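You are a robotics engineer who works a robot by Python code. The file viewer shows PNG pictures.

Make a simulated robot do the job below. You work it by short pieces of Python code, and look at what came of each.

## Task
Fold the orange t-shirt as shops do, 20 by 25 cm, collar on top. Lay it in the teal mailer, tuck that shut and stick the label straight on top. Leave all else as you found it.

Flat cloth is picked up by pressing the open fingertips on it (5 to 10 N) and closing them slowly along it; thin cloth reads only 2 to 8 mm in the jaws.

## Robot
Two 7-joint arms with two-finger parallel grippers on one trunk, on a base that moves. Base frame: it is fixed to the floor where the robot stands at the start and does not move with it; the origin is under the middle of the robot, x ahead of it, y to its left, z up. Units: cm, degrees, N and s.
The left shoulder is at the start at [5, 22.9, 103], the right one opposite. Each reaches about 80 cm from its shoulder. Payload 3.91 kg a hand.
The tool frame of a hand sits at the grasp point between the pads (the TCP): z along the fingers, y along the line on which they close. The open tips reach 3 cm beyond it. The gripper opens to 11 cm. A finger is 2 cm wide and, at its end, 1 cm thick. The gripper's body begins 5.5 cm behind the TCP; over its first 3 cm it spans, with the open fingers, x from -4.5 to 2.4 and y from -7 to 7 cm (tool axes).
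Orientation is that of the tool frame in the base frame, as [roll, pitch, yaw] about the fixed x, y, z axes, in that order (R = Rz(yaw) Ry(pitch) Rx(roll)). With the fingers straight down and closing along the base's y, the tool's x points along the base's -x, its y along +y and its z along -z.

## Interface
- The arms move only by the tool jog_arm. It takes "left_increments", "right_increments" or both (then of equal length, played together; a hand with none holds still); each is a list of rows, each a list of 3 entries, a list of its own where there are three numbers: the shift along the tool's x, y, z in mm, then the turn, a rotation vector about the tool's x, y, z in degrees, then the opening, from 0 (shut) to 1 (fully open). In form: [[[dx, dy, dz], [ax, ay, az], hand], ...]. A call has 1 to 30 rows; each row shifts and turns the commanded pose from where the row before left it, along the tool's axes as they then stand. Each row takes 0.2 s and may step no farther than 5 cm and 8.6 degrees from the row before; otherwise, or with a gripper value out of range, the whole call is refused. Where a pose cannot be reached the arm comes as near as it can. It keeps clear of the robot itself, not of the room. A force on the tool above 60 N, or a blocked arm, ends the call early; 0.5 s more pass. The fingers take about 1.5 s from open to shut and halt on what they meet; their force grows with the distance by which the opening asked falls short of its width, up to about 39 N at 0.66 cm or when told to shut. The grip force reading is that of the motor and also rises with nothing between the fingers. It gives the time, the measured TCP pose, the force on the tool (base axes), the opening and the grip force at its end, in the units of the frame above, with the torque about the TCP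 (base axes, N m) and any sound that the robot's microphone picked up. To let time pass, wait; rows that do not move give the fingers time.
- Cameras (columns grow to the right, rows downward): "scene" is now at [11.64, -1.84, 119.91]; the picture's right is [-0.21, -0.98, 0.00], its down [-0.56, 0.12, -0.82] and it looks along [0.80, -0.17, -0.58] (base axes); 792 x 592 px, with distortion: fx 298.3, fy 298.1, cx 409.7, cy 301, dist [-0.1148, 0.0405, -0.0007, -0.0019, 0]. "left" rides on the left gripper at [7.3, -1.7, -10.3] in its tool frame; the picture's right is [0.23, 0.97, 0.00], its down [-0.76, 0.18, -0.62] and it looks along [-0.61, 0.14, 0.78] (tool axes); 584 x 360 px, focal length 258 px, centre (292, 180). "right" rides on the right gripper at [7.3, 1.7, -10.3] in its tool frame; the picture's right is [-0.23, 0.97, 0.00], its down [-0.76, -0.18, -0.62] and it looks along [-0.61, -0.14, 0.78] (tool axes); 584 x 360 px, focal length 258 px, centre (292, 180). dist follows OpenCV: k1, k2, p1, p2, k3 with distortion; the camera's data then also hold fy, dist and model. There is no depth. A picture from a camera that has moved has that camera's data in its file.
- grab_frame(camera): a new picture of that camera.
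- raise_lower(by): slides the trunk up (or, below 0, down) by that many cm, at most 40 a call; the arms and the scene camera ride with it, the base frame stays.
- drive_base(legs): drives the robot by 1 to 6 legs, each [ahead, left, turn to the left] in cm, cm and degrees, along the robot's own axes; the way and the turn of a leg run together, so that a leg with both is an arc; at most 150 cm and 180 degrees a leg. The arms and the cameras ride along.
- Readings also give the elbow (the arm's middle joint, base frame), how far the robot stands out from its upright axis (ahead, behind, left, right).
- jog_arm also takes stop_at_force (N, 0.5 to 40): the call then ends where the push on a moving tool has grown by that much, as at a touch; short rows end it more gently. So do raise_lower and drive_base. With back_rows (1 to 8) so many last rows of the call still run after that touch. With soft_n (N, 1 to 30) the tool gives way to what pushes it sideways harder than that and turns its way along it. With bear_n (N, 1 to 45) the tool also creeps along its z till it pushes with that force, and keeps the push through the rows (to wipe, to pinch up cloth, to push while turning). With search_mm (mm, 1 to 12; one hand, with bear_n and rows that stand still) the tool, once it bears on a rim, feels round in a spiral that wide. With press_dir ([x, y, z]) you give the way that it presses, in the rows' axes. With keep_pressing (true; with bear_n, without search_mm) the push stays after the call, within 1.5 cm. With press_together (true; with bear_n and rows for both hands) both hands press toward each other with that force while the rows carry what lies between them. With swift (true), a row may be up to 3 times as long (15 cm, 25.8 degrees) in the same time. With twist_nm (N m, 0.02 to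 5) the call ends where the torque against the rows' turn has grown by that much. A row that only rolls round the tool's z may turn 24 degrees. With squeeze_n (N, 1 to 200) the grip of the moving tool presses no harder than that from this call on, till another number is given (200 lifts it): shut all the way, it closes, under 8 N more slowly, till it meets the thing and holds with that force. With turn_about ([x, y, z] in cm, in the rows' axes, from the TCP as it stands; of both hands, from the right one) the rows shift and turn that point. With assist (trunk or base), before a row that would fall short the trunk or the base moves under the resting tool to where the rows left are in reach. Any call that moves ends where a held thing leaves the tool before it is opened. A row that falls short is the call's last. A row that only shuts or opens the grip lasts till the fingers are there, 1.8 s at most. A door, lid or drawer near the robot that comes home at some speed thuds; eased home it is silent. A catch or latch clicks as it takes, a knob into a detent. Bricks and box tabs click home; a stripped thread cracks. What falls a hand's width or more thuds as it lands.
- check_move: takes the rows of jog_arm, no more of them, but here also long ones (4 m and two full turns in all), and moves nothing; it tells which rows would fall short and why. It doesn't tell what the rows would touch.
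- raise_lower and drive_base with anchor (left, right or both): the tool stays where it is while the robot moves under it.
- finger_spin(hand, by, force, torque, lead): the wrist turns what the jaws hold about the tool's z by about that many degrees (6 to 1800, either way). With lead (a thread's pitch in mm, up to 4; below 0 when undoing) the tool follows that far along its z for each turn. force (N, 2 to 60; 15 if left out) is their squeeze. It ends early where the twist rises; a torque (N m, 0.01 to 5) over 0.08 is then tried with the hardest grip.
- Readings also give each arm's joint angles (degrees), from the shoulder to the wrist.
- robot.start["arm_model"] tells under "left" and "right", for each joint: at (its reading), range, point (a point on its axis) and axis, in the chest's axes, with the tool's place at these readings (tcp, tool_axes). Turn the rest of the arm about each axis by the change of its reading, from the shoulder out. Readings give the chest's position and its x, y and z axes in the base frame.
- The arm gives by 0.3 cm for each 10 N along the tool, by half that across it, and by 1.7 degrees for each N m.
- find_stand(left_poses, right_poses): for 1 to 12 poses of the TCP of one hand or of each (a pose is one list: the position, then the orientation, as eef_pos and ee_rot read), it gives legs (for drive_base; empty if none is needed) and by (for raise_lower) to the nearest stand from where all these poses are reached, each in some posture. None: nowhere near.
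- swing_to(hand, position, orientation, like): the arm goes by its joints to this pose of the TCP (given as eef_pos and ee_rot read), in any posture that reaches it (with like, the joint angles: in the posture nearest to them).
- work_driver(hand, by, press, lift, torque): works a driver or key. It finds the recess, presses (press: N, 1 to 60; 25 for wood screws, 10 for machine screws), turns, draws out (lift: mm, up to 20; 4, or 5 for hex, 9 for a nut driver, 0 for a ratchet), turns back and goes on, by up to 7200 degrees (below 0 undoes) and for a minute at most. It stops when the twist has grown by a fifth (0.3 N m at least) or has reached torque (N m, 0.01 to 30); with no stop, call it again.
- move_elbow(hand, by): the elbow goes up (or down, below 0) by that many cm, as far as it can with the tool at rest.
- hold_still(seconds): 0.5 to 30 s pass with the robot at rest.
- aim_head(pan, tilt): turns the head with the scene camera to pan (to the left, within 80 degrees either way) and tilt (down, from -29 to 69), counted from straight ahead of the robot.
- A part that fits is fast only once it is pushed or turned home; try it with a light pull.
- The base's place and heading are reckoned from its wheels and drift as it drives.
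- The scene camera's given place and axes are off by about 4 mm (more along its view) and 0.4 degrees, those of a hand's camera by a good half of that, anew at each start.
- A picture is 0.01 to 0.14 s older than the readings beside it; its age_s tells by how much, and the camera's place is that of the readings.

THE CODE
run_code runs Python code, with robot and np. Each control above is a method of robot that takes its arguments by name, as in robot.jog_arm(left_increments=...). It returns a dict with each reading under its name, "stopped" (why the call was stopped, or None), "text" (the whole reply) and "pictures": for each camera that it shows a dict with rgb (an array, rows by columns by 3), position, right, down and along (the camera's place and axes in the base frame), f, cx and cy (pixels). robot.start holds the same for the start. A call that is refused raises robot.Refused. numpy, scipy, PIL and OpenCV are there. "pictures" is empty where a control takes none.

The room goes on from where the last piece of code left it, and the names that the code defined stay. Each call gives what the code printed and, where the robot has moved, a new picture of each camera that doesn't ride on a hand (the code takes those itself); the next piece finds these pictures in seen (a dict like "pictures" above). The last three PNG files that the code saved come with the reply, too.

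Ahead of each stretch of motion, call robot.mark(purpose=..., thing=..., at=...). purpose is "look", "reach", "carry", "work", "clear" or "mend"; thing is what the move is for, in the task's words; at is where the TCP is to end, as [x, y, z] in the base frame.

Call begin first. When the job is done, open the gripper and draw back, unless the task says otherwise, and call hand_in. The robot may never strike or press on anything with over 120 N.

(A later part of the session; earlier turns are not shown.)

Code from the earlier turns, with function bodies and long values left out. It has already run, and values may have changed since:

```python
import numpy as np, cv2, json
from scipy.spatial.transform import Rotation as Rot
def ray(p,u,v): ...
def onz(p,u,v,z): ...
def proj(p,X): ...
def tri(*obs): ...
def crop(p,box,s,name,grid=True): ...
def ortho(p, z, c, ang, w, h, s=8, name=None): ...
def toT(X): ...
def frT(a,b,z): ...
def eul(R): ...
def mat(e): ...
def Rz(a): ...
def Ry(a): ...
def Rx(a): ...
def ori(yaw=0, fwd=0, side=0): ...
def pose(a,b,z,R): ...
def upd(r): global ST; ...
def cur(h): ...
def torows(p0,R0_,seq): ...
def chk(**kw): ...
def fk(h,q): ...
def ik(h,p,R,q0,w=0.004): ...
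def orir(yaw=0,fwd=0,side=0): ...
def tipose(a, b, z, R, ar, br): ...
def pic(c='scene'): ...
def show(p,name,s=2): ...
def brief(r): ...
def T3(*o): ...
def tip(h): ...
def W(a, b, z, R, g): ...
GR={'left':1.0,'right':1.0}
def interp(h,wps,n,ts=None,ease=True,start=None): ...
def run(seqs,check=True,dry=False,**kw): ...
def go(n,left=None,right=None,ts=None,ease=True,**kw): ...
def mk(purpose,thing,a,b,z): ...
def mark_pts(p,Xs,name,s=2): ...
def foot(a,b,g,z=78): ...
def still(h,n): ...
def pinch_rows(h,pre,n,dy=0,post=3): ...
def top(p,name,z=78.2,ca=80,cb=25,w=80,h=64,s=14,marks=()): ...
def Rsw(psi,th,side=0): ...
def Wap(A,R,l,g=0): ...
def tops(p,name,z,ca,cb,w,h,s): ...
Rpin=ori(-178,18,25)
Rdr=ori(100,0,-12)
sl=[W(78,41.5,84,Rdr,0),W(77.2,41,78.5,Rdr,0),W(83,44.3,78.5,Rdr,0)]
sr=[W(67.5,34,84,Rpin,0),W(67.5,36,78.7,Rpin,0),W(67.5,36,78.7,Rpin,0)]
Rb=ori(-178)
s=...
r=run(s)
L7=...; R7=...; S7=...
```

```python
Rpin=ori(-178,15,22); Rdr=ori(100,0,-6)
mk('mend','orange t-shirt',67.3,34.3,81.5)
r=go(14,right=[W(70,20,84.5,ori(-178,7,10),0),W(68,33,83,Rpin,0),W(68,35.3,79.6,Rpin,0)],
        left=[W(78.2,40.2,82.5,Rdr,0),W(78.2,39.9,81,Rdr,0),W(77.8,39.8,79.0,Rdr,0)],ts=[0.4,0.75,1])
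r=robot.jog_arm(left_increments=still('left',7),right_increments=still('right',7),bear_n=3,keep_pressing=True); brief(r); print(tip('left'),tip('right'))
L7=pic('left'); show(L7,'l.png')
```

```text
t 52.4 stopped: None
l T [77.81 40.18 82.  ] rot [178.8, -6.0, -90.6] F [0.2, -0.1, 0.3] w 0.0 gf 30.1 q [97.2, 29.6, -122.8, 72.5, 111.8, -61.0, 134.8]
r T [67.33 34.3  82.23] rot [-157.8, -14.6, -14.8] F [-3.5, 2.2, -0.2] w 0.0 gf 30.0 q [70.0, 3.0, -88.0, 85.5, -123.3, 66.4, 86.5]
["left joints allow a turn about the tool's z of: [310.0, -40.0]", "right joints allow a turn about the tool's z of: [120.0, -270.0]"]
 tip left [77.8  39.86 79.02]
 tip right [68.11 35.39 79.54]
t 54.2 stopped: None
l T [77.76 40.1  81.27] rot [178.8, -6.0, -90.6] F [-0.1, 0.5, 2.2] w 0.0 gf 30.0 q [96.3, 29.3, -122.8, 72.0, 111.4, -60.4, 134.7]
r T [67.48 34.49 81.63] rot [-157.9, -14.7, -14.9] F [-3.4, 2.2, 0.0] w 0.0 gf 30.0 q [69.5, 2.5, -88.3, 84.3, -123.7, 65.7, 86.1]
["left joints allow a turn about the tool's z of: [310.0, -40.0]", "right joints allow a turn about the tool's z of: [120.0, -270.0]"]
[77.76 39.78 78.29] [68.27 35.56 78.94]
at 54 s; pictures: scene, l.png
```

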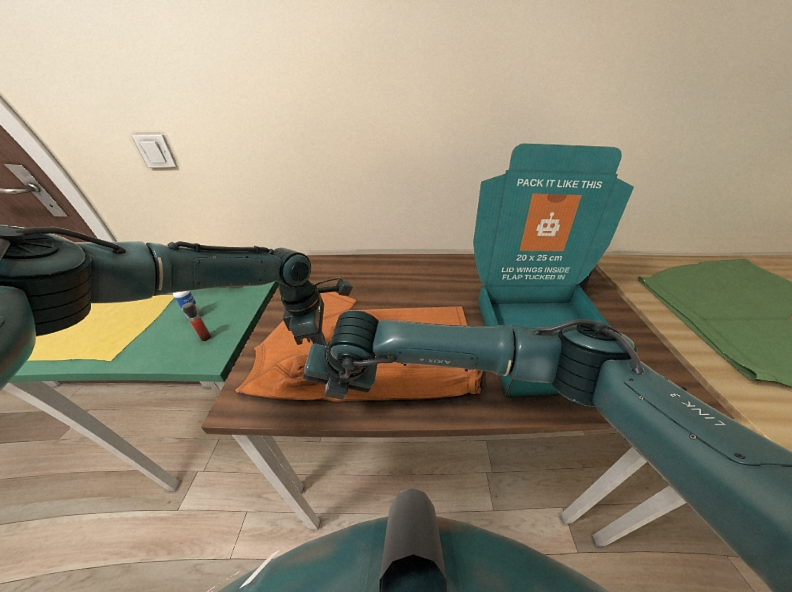

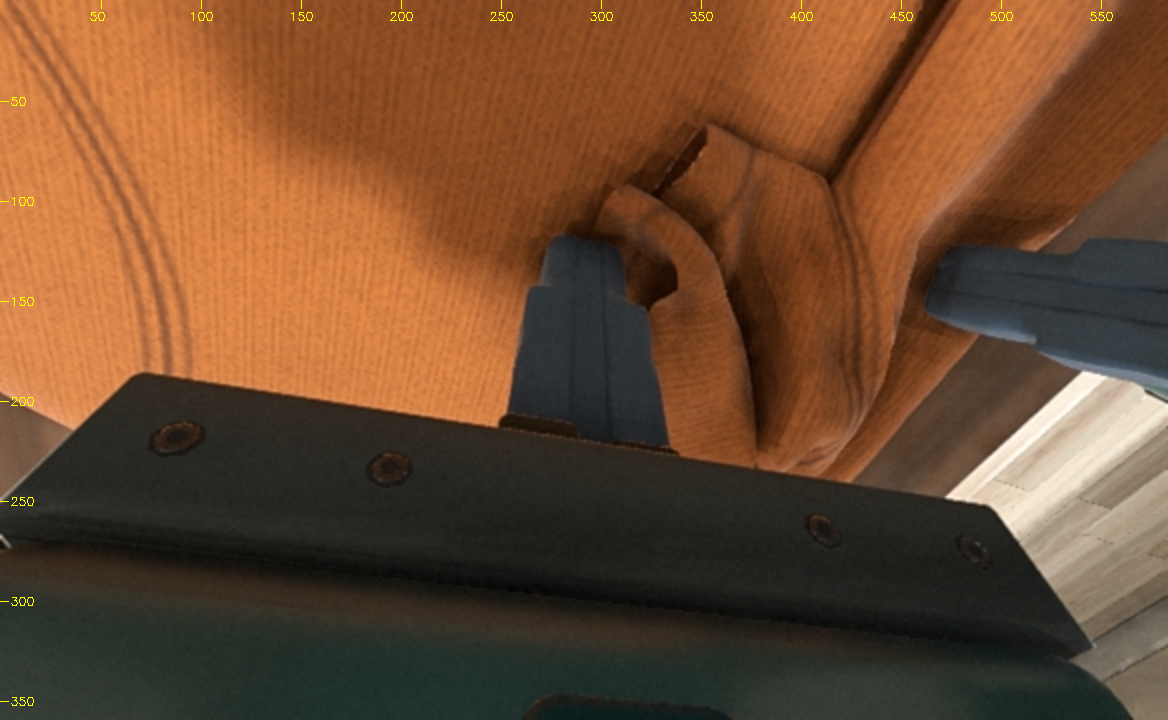

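```python
r=robot.jog_arm(right_increments=still('right',5),bear_n=7,keep_pressing=True); upd(r); print(r['right_wrist_force'],tip('right'))
mk('mend','orange t-shirt',83.2,43.3,81.3)
t0=tip('left'); Rl=cur('left')[1]
r=go(10,left=[W(83.2,43.0,t0[2],Rl,0)],bear_n=2.5)
S7=pic();L7=pic('left'); show(L7,'l.png'); R7=pic('right'); show(R7,'r.png')
```

```text
[-4.4, 0.5, 6.8] [68.44 35.73 78.78]
t 57.9 stopped: None
l T [83.17 43.15 80.89] rot [178.7, -6.0, -90.6] F [-2.8, -0.2, 3.4] w 0.0 gf 29.6 q [89.7, 23.3, -117.8, 48.9, 115.3, -67.3, 119.7]
r T [67.68 34.68 81.47] rot [-157.6, -15.1, -14.9] F [-3.1, 1.8, 6.0] w 0.0 gf 30.3 q [69.2, 2.2, -88.4, 83.6, -124.1, 65.0, 85.9]
["left joints allow a turn about the tool's z of: [290.0, -50.0]"]
 tip left [83.16 42.83 77.91]
at 58 s; pictures: scene, l.png, r.png
```

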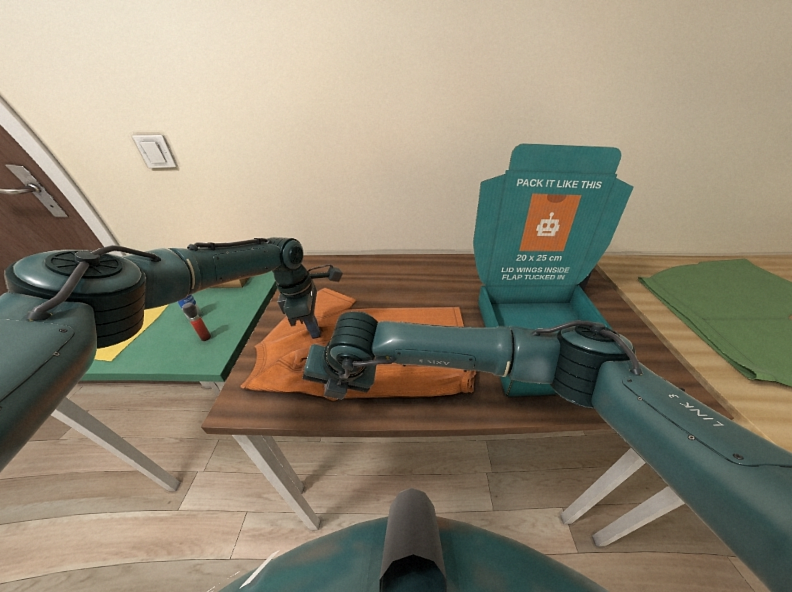

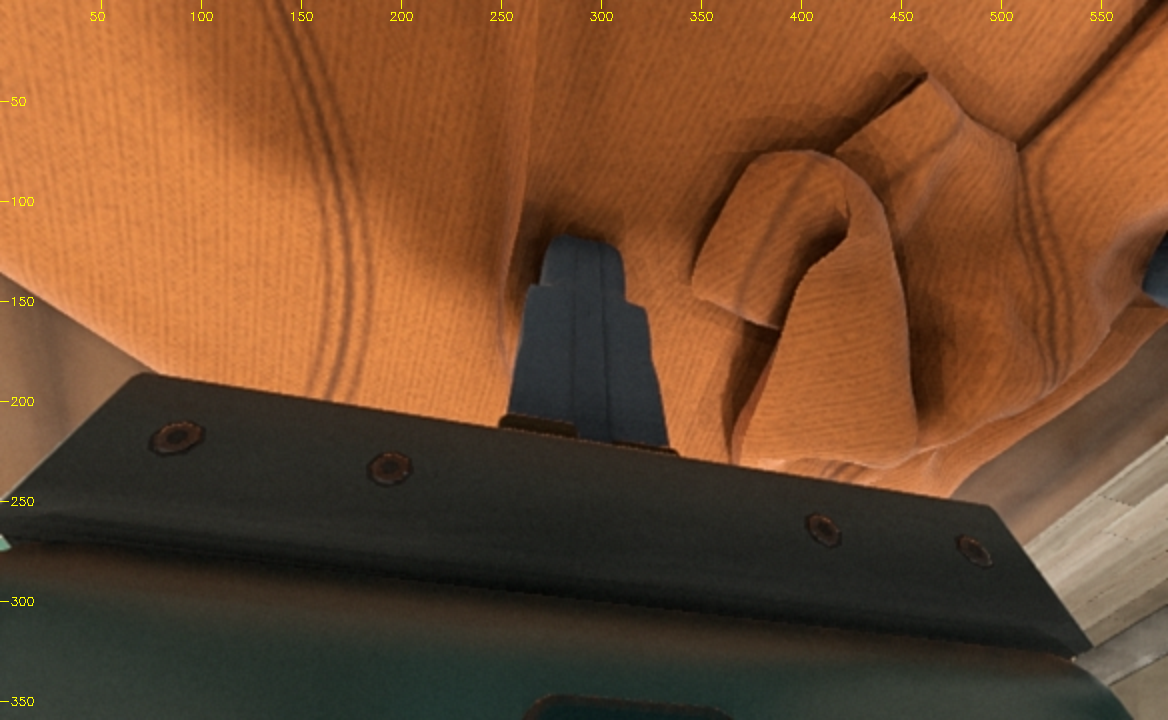

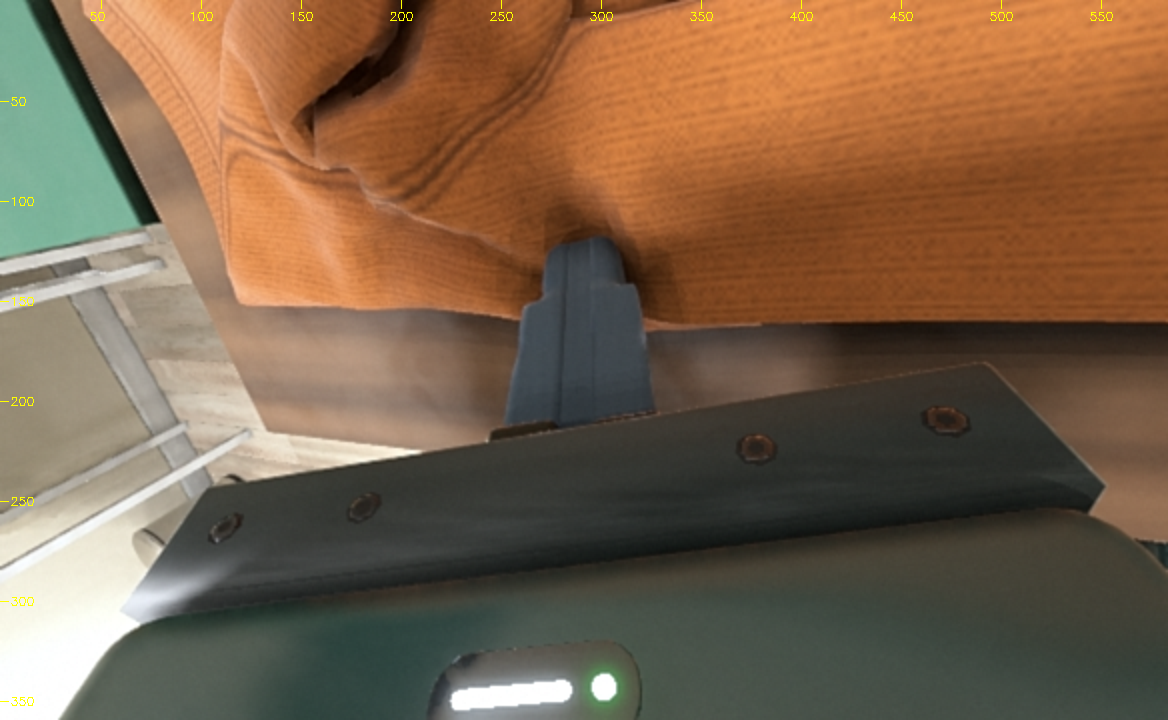

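```python
L8=L7
mk('mend','orange t-shirt',81,43,85)
r=go(6,left=[W(82.5,42.6,80.3,ori(105,0,-3),1.5),W(81.3,42.4,82.3,ori(118,0,0),3.2)],ts=[0.45,1])
L7=pic('left'); S7=pic(); crop(L7,(200,0,520,230),4,'l.png'); crop(L8,(280,0,584,240),4,'r.png')
```

```text
t 59.6 stopped: None
l T [81.32 42.53 85.13] rot [-179.6, 0.0, -72.5] F [-0.1, 0.1, -0.2] w 3.16 gf 0.1 q [98.3, 25.3, -121.9, 61.7, 110.9, -69.3, 148.5]
r T [67.68 34.7  81.46] rot [-157.6, -15.0, -14.9] F [-4.1, 1.2, 7.0] w 0.0 gf 30.1 q [69.2, 2.1, -88.4, 83.5, -124.0, 65.1, 85.8]
["left joints allow a turn about the tool's z of: [320.0, -30.0]"]
 tip left [81.34 42.54 82.13]
at 60 s; pictures: scene, l.png, r.png
```

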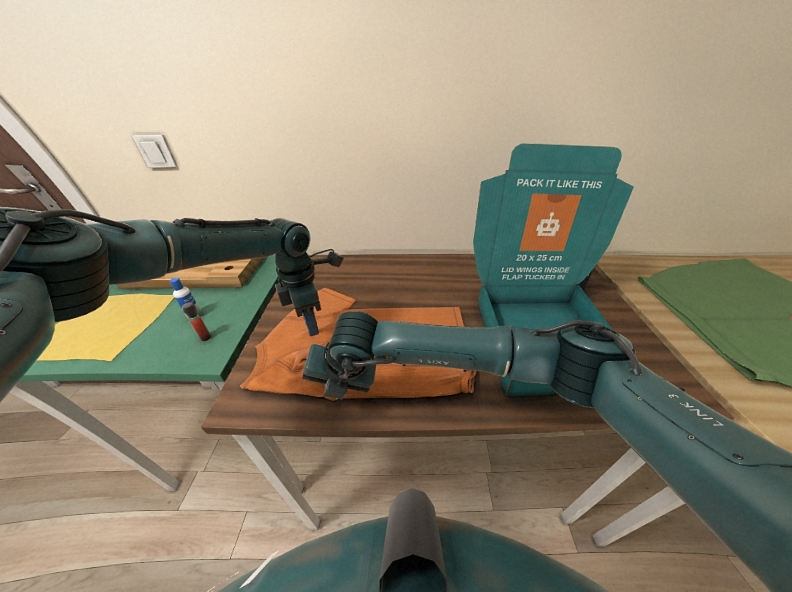

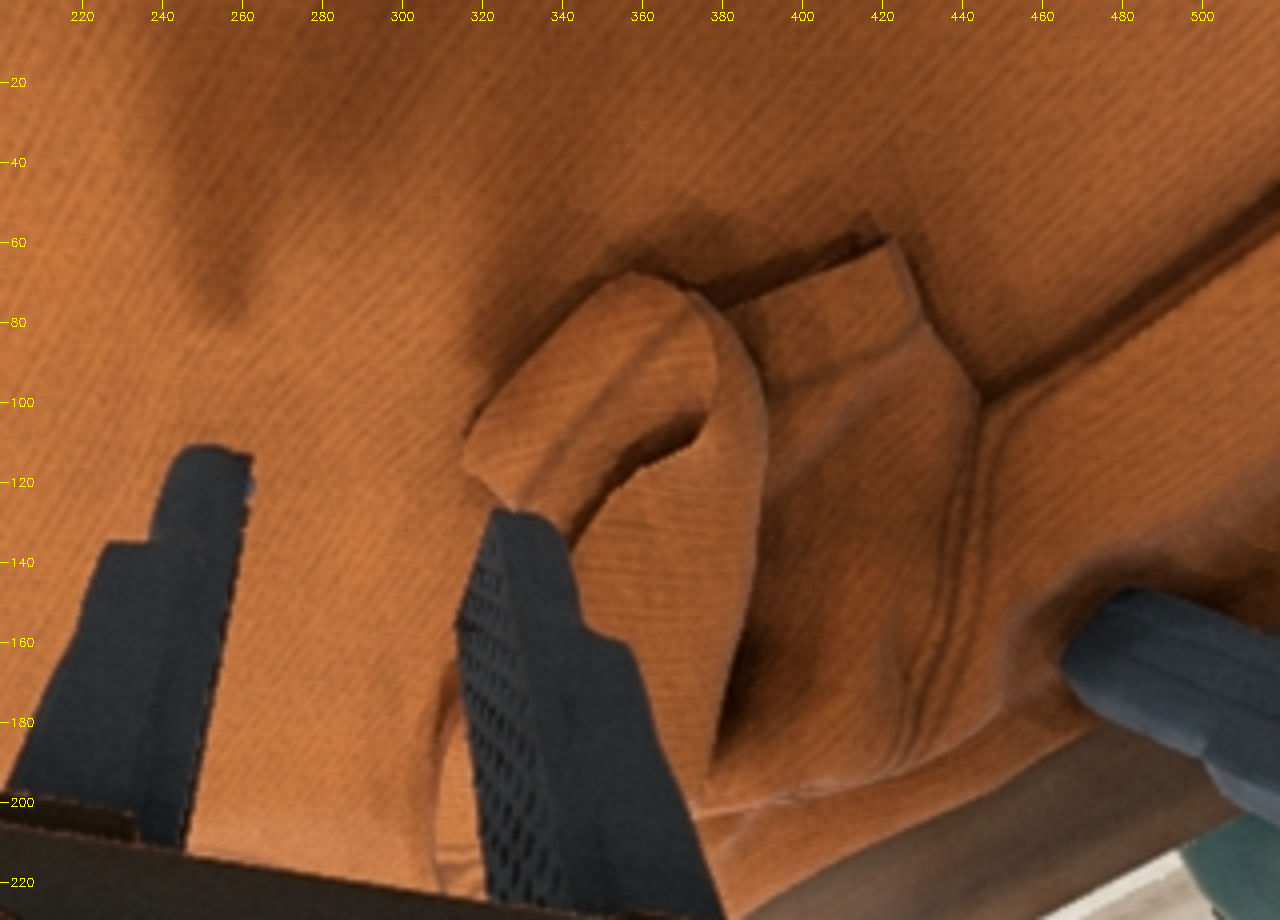

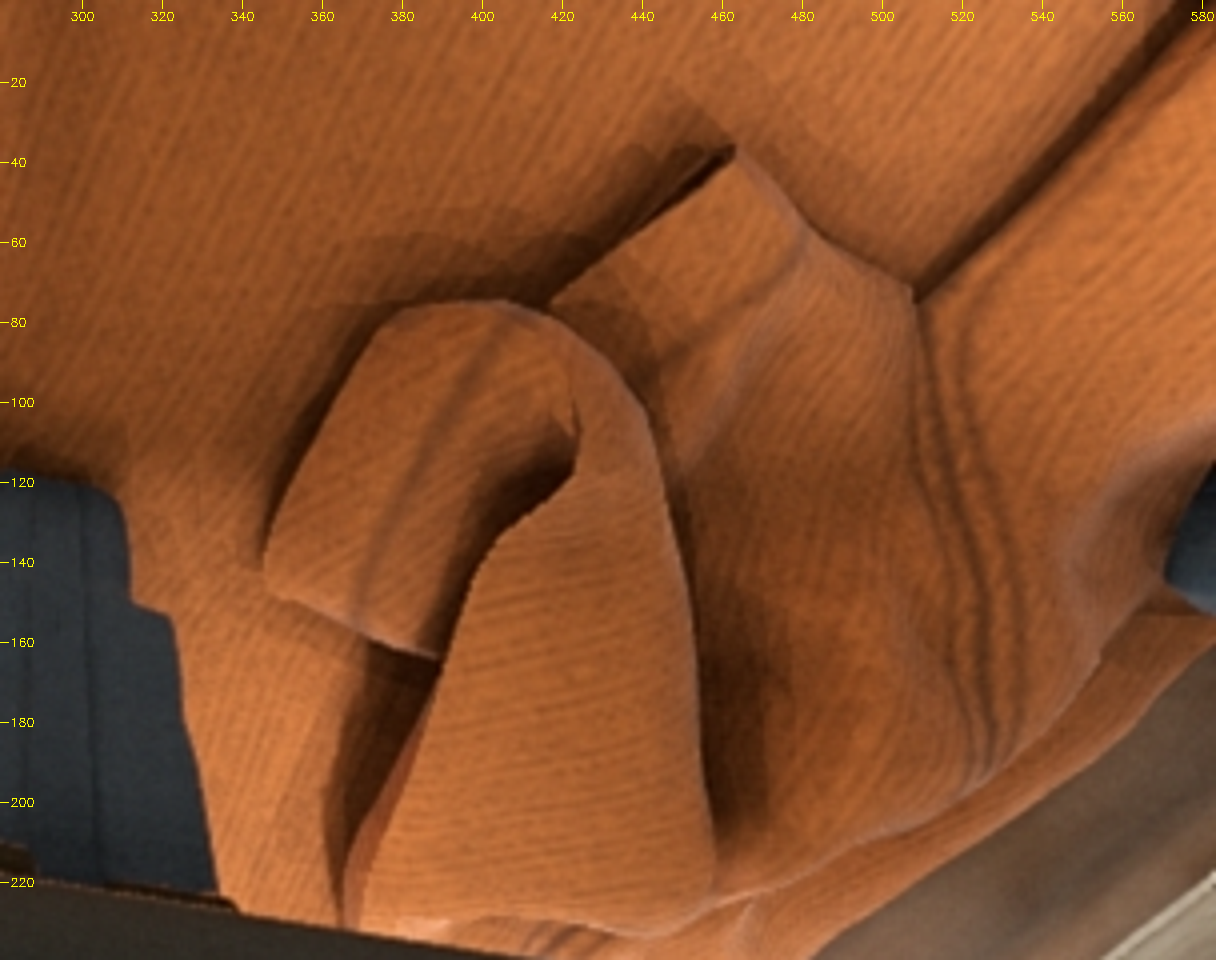

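```python
for k,(a,b) in dict(tip=((315.5,114),(345.5,145)),crestcuff=((355,67),(380,77)),stitchtop=((373,74),(405,76)),stitchedge=((329,126),(368,158)),lobe=((377,103),(423,110)),lowcuff=((422.5,58),(463,36)),armpit=((445,100),(509,75)),apex=((375,203),(457,222))).items():
    print(k,T3((L7,*a),(L8,*b)), toT(onz(L7,*a,79)))
top(L7,'l.png',z=79.2,ca=76,cb=42,w=22,h=22,s=40)
```

```text
tip (array([80.05, 41.83, 77.96]), [0.17, 0.17]) [80.33 41.39 79.  ]
crestcuff (array([79.81, 37.9 , 76.5 ]), [0.08, 0.08]) [80.68 37.69 79.  ]
stitchtop (array([78.53, 37.32, 76.57]), [0.05, 0.05]) [79.54 37.22 79.  ]
stitchedge (array([79.83, 41.11, 80.64]), [0.19, 0.19]) [79.01 41.4  79.  ]
lobe (array([77.89, 38.27, 79.05]), [0.1, 0.1]) [77.87 38.18 79.  ]
lowcuff (array([76.83, 34.45, 76.48]), [0.04, 0.04]) [78.11 34.74 79.  ]
armpit (array([73.48, 35.  , 77.21]), [0.05, 0.05]) [74.76 35.14 79.  ]
apex (array([71.33, 43.48, 79.68]), [0.03, 0.03]) [70.69 43.8  79.  ]
at 60 s; pictures: l.png
```

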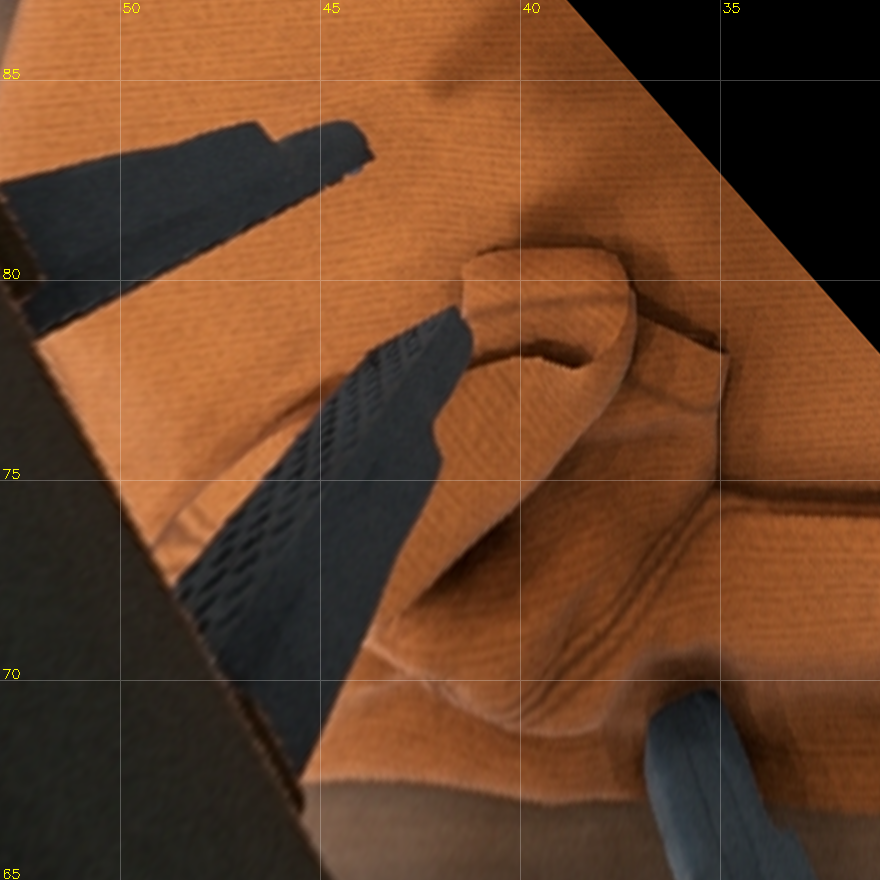

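```python
Rg=ori(135)@Rot.from_rotvec([0,0,0]).as_matrix()
# roll 2 degrees so that the outer finger (toward +a+b) sits a little lower
axis=frT(-0.707,0.707,0); Rg=Rot.from_rotvec(axis*np.radians(2)).as_matrix()@Rg
print(toT(Rg[:,1]))
mk('mend','orange t-shirt',79.9,41,81.2)
r=go(7,left=[W(80.1,41.2,80.5,Rg,3.0),W(79.9,41.0,78.2,Rg,3.0)],ts=[0.5,1])
L7=pic('left'); crop(L7,(180,20,460,230),4.5,'l.png')
```

```text
[-0.71 -0.71  0.03]
t 61.5 stopped: None
l T [79.95 41.02 81.32] rot [177.9, 0.0, -56.4] F [-0.6, 0.2, 2.3] w 3.07 gf 0.8 q [95.1, 24.0, -123.7, 62.1, 112.7, -65.4, 165.4]
r T [67.68 34.69 81.46] rot [-157.6, -15.0, -14.9] F [-3.8, 1.7, 6.5] w 0.0 gf 30.8 q [69.2, 2.1, -88.4, 83.5, -124.0, 65.1, 85.8]
["left joints allow a turn about the tool's z of: [340.0, -10.0]"]
 tip left [79.87 40.94 78.32]
at 61 s; pictures: scene, l.png
```

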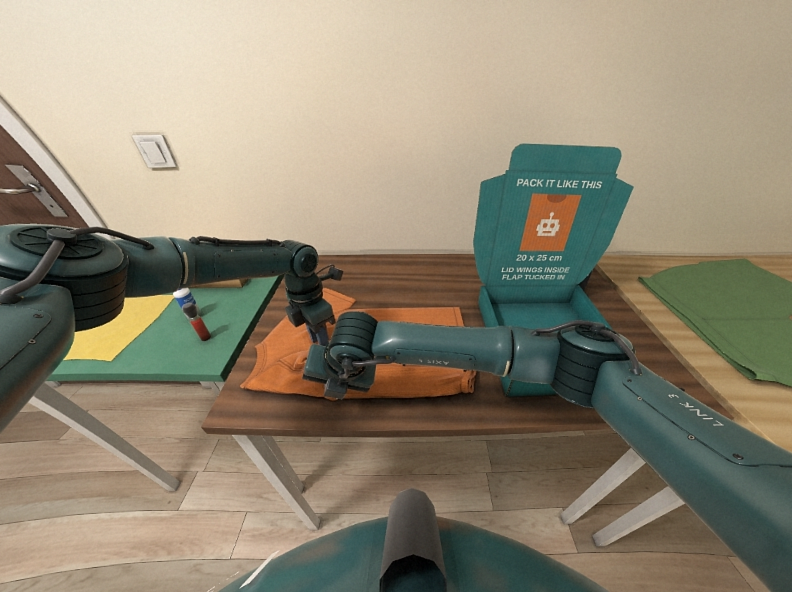

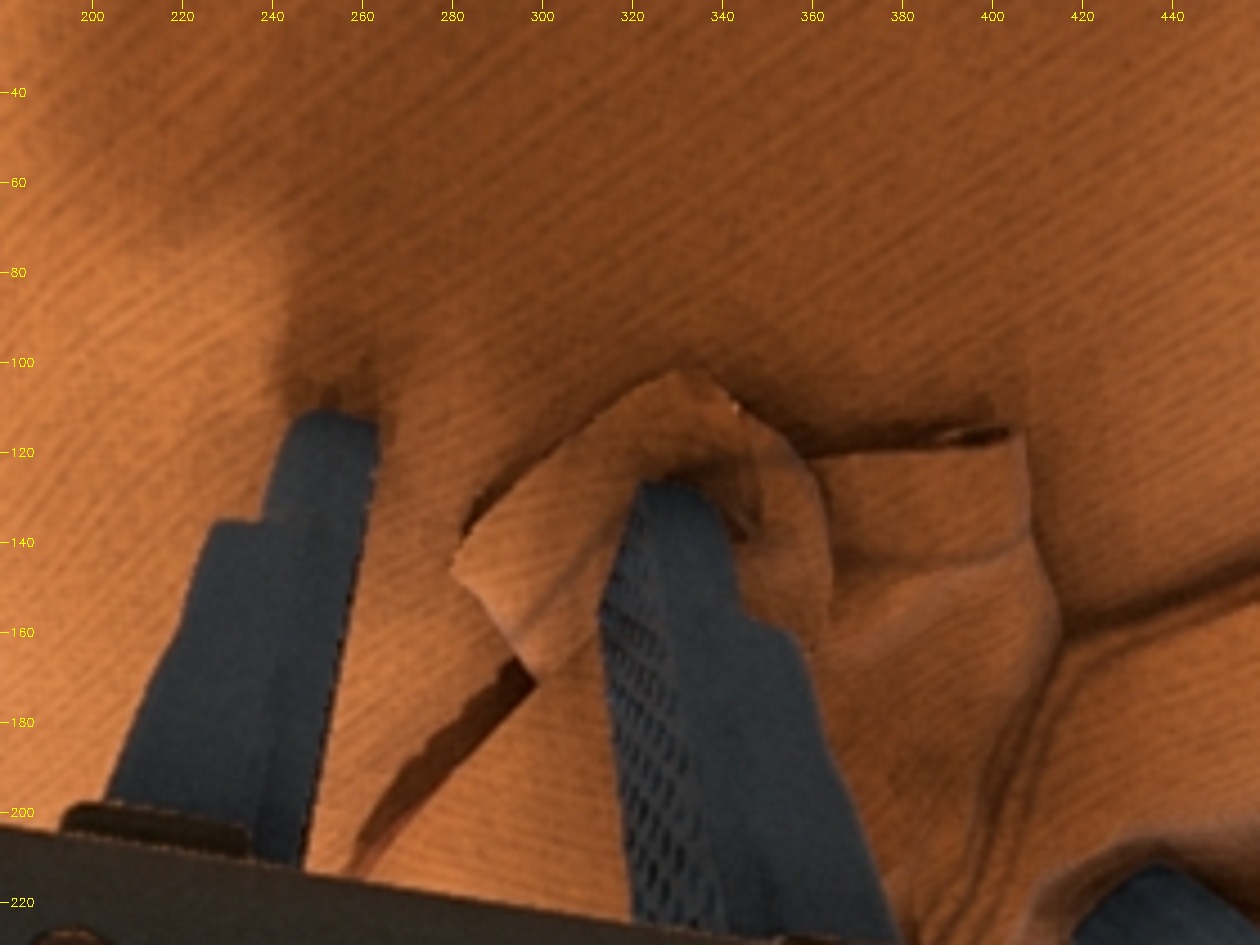

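```python
rows=pinch_rows('left',0,8,dy=1.25,post=2)
r=robot.jog_arm(left_increments=rows); upd(r); GR['left']=0; print(r['left_grip_width'],r['left_finger_force'],r['left_wrist_force'])
t0=tip('left')
r=go(4,left=[W(t0[0]+0.8,t0[1]+0.6,t0[2]+2.2,Rg,0)])
L7=pic('left'); crop(L7,(180,20,460,230),4.5,'l.png')
```

```text
0.23 36.8 [0.6, 0.6, 1.6]
t 64.8 stopped: None
l T [79.84 40.71 83.46] rot [177.7, 0.0, -56.0] F [-0.1, 0.1, -0.2] w 0.23 gf 37.1 q [98.2, 24.3, -124.5, 64.0, 114.3, -66.7, 166.4]
r T [67.68 34.7  81.46] rot [-157.6, -15.0, -14.9] F [-4.0, 1.4, 6.7] w 0.0 gf 30.3 q [69.3, 2.1, -88.4, 83.5, -124.0, 65.1, 85.8]
["left joints allow a turn about the tool's z of: [340.0, -10.0]"]
 tip left [79.75 40.63 80.46]
at 65 s; pictures: scene, l.png
```

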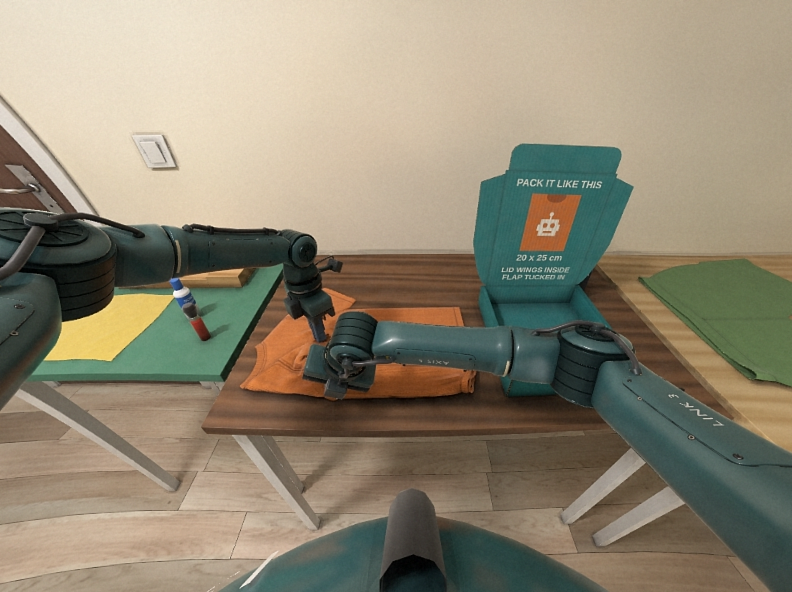

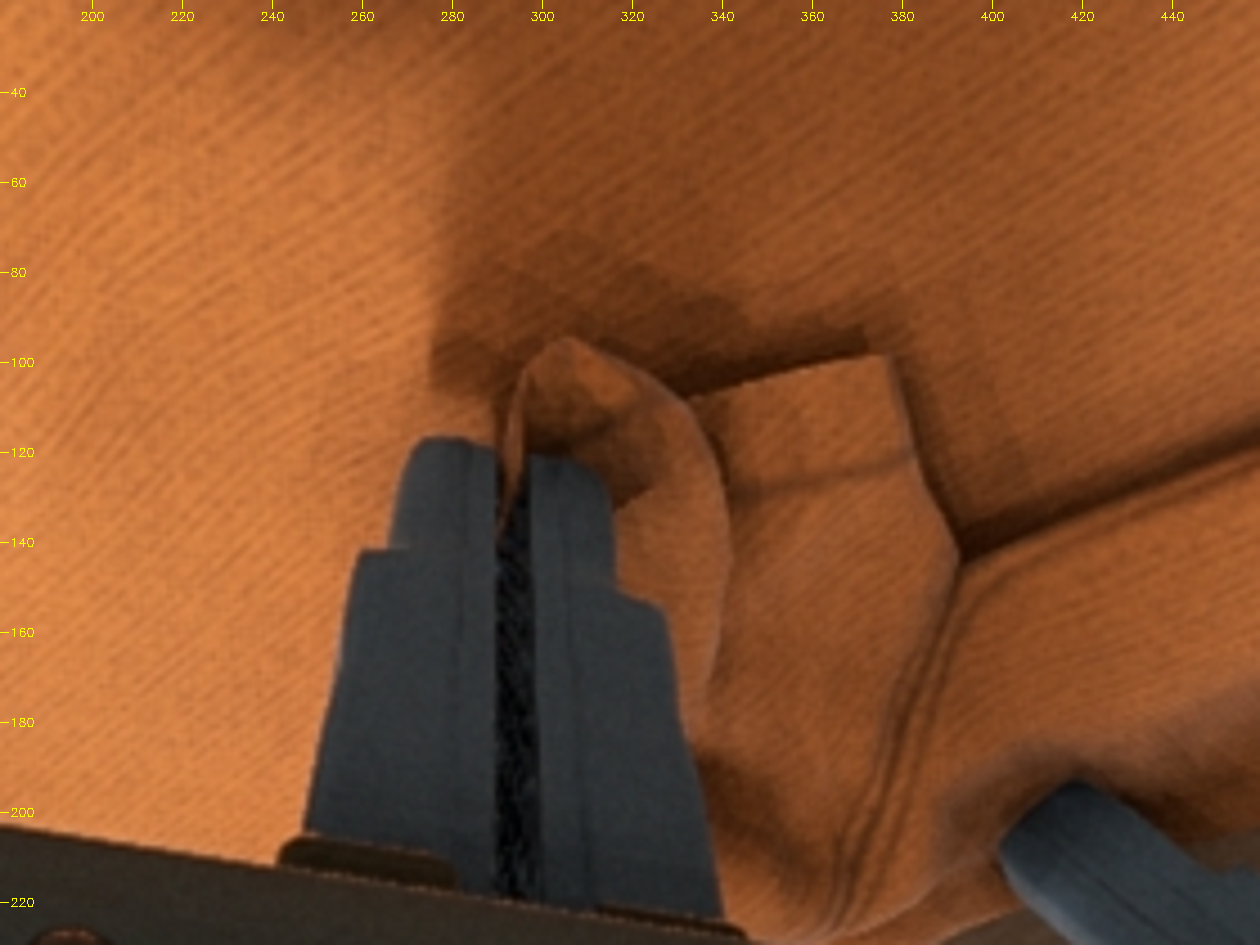

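```python
mk('mend','orange t-shirt',84.3,43.4,82.5)
r=go(10,left=[W(82,42.5,83,ori(122),0),W(84.2,43.4,81.8,ori(112),0),W(84.5,43.4,79.6,ori(110),0)],ts=[0.35,0.7,1])
L7=pic('left'); show(L7,'l.png'); R7=pic('right'); show(R7,'r.png')
```

```text
t 67.2 stopped: None
l T [84.37 43.2  82.57] rot [179.8, 0.1, -80.7] F [-4.5, -1.7, -0.2] w 0.23 gf 37.3 q [91.1, 19.1, -119.0, 44.4, 112.1, -71.5, 131.3]
r T [67.92 34.83 81.45] rot [-157.2, -15.3, -15.0] F [-0.3, 3.3, 8.9] w 0.0 gf 29.7 q [69.2, 1.9, -88.4, 83.1, -124.4, 64.6, 85.8]
["left joints allow a turn about the tool's z of: [300.0, -40.0]"]
 tip left [84.36 43.21 79.57]
at 67 s; pictures: scene, l.png, r.png
```

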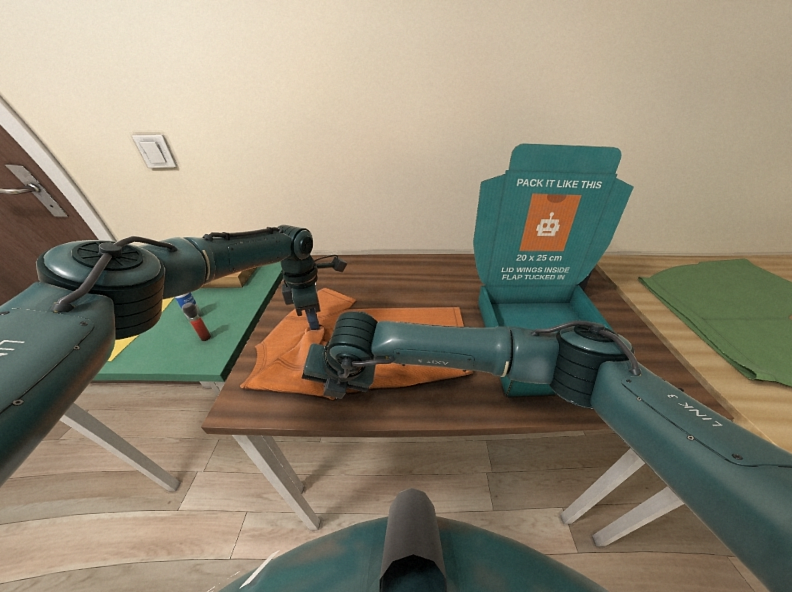

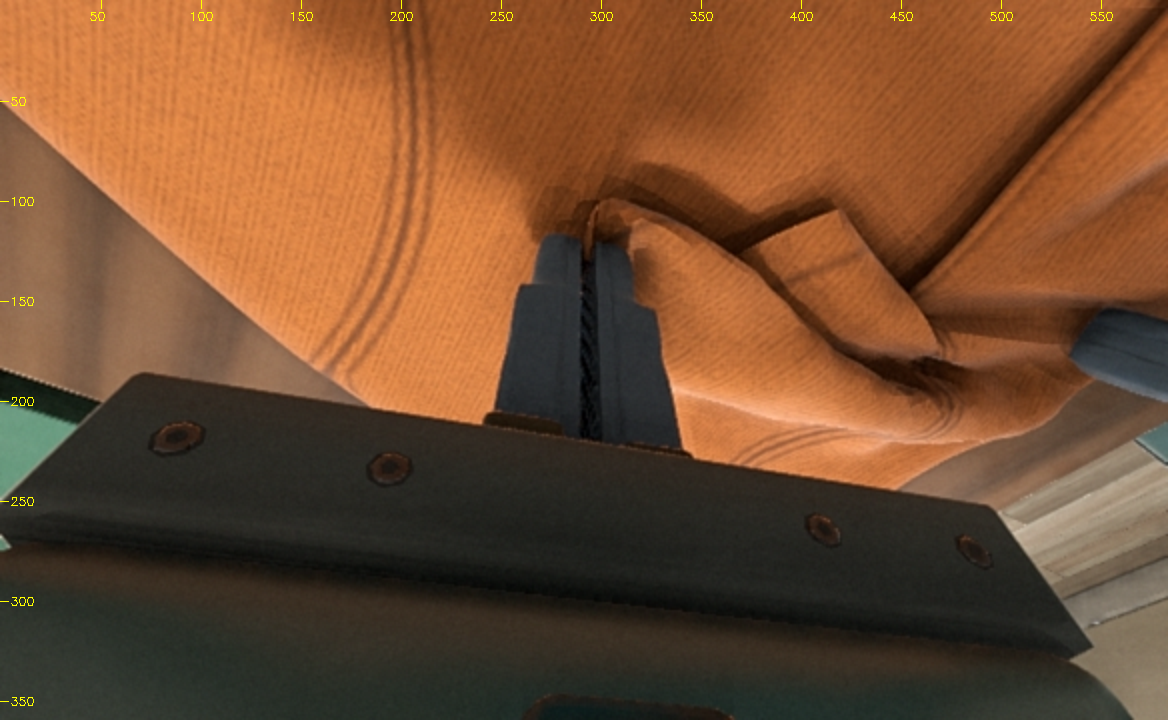

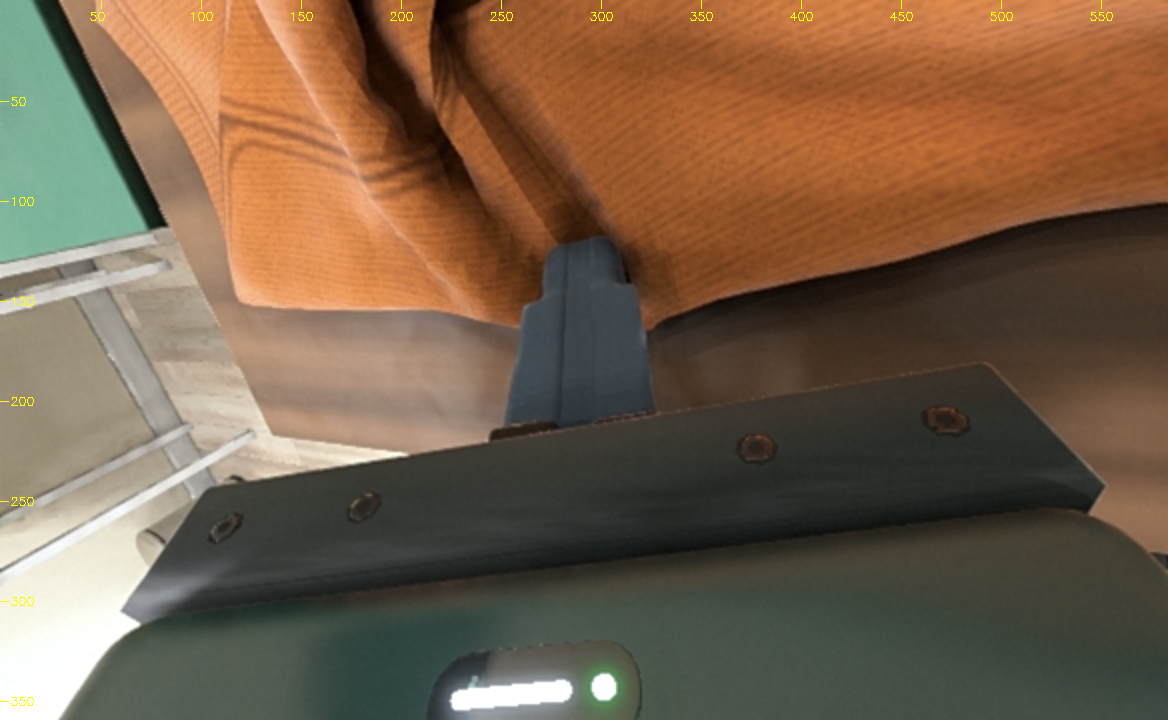

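```python
mk('mend','orange t-shirt',64,16,93)
r=go(12,left=[W(83,42.7,80,ori(110),0),W(82.3,42.4,80,ori(110),0)],right=[W(68,35,82.5,Rpin,0),W(66,8,92,ori(-178),3)],ts=[0.3,1])
S7=pic();L7=pic('left');R7=pic('right')
top(S7,'s.png',z=78.5,ca=78,cb=30,w=64,h=48,s=18); show(L7,'l.png'); show(R7,'r.png')
```

```text
t 70.6 stopped: None
l T [82.43 42.59 83.05] rot [-179.8, 0.1, -80.7] F [0.0, 0.1, 0.1] w 0.23 gf 36.4 q [95.2, 22.6, -122.4, 55.5, 112.1, -68.3, 137.3]
r T [65.94  8.02 94.72] rot [179.6, 0.6, -8.9] F [-2.4, 3.0, -1.7] w 2.99 gf 0.2 q [84.4, 35.4, -77.8, 105.1, -91.7, 100.4, 67.4]
["left joints allow a turn about the tool's z of: [310.0, -40.0]", "right joints allow a turn about the tool's z of: [100.0, -240.0]"]
 tip left [82.44 42.6  80.05]
 tip right [65.9   8.   91.72]
at 71 s; pictures: scene, s.png, l.png, r.png
```

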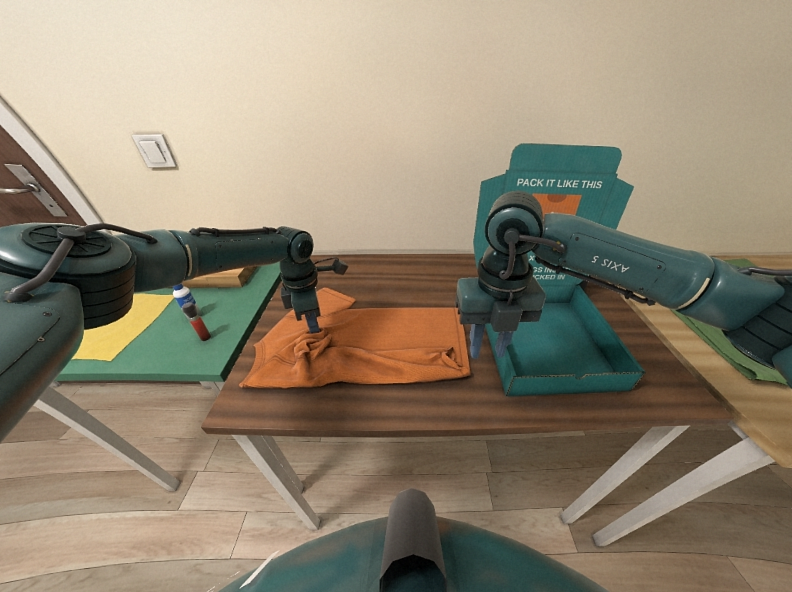

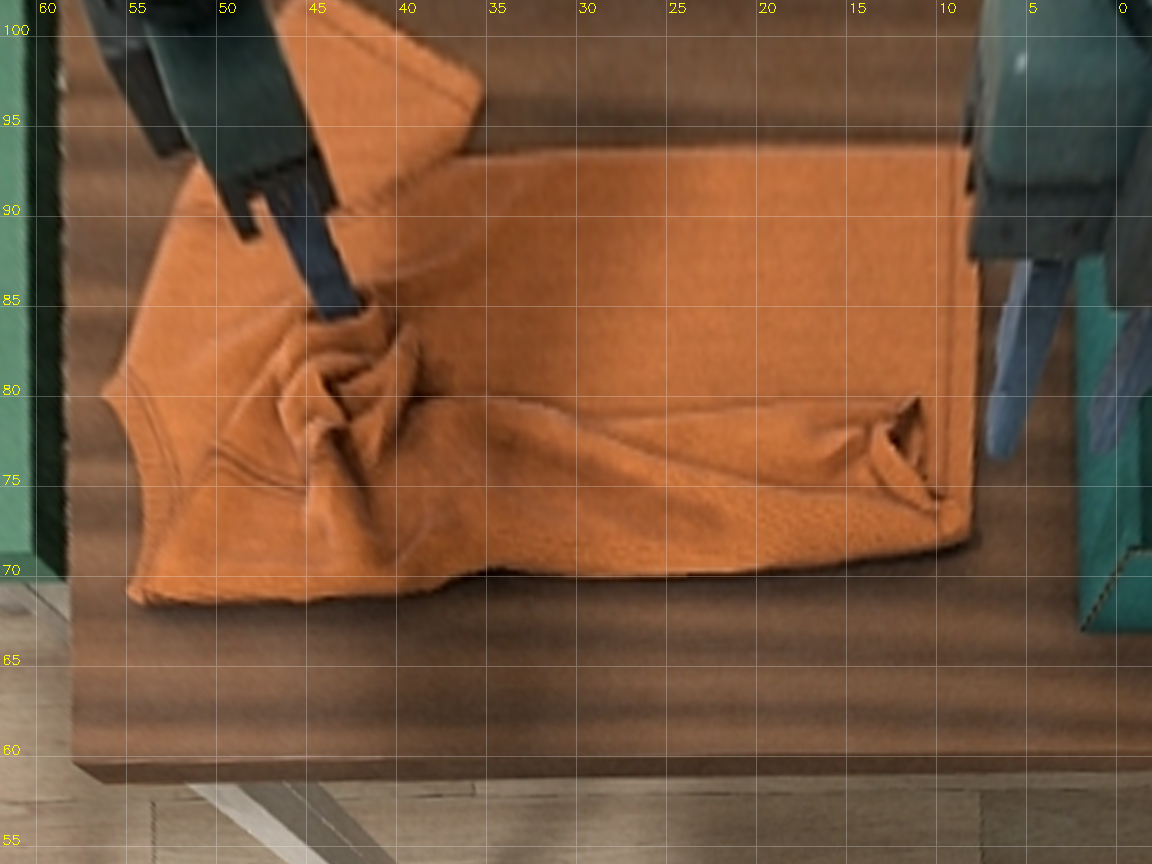

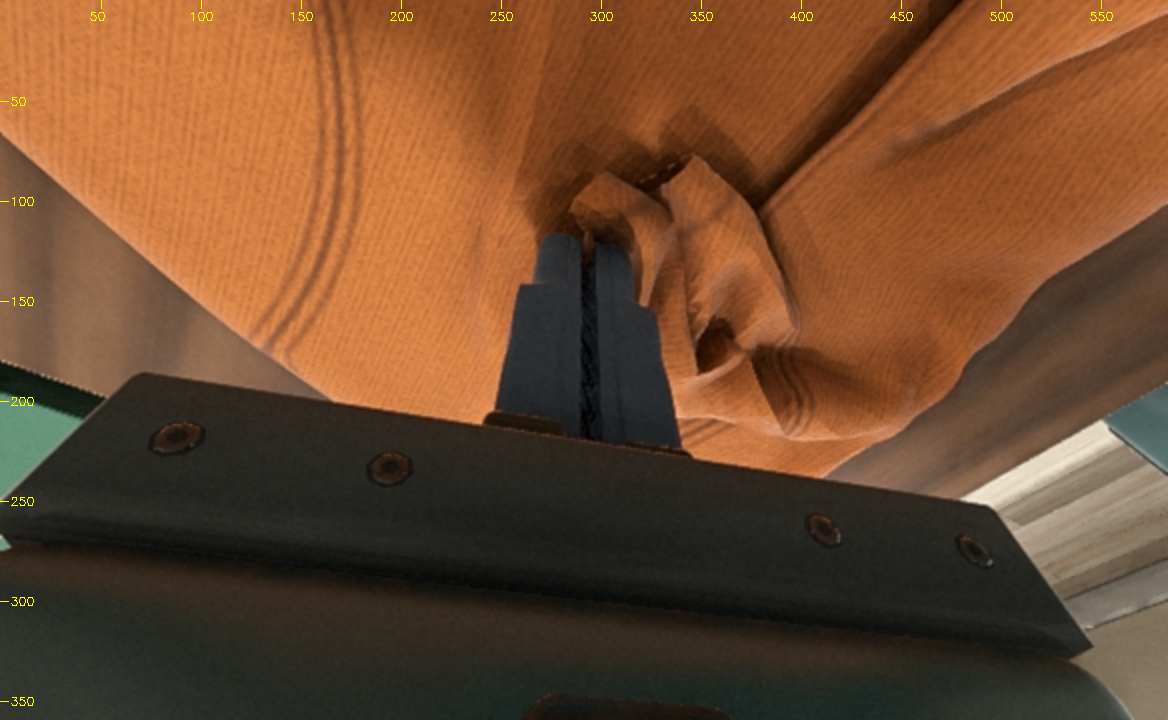

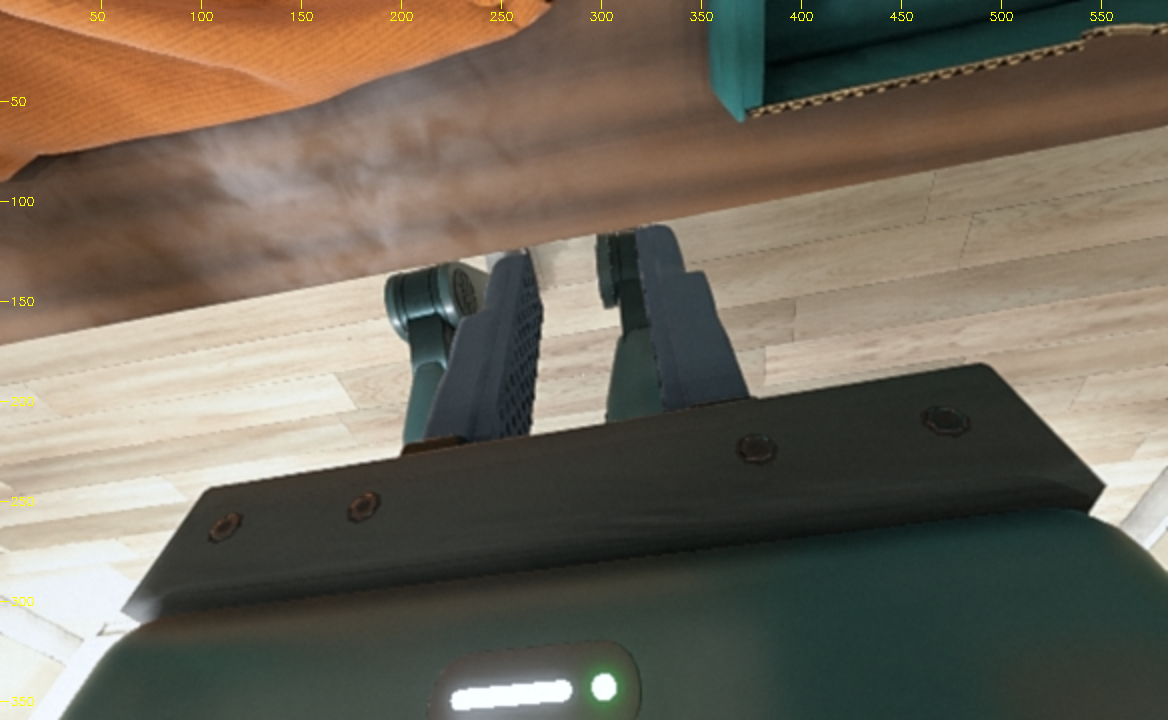

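```python
mk('mend','orange t-shirt',77,11,87)
r=go(9,right=[W(73,10,87,ori(-170),3),W(77,11,84,ori(-160),3.2)],ts=[0.55,1])
S8=S7; R7=pic('right'); crop(R7,(150,10,430,220),4.5,'r.png'); crop(S8,(410,330,490,390),14,'s.png'); top(R7,'l.png',z=79,ca=78,cb=14,w=20,h=20,s=44)
```

```text
t 73.0 stopped: None
l T [82.43 42.58 83.04] rot [-179.8, 0.1, -80.7] F [0.2, 0.2, 0.0] w 0.23 gf 36.6 q [95.2, 22.6, -122.4, 55.5, 112.1, -68.3, 137.3]
r T [77.08 11.04 86.97] rot [179.9, 0.2, 9.3] F [-2.4, 2.8, -2.0] w 3.13 gf 0.0 q [80.4, 19.9, -83.2, 71.7, -99.7, 90.7, 31.2]
["right joints allow a turn about the tool's z of: [140.0, -200.0]"]
 tip right [77.07 11.03 83.97]
at 73 s; pictures: scene, r.png, s.png, l.png
```

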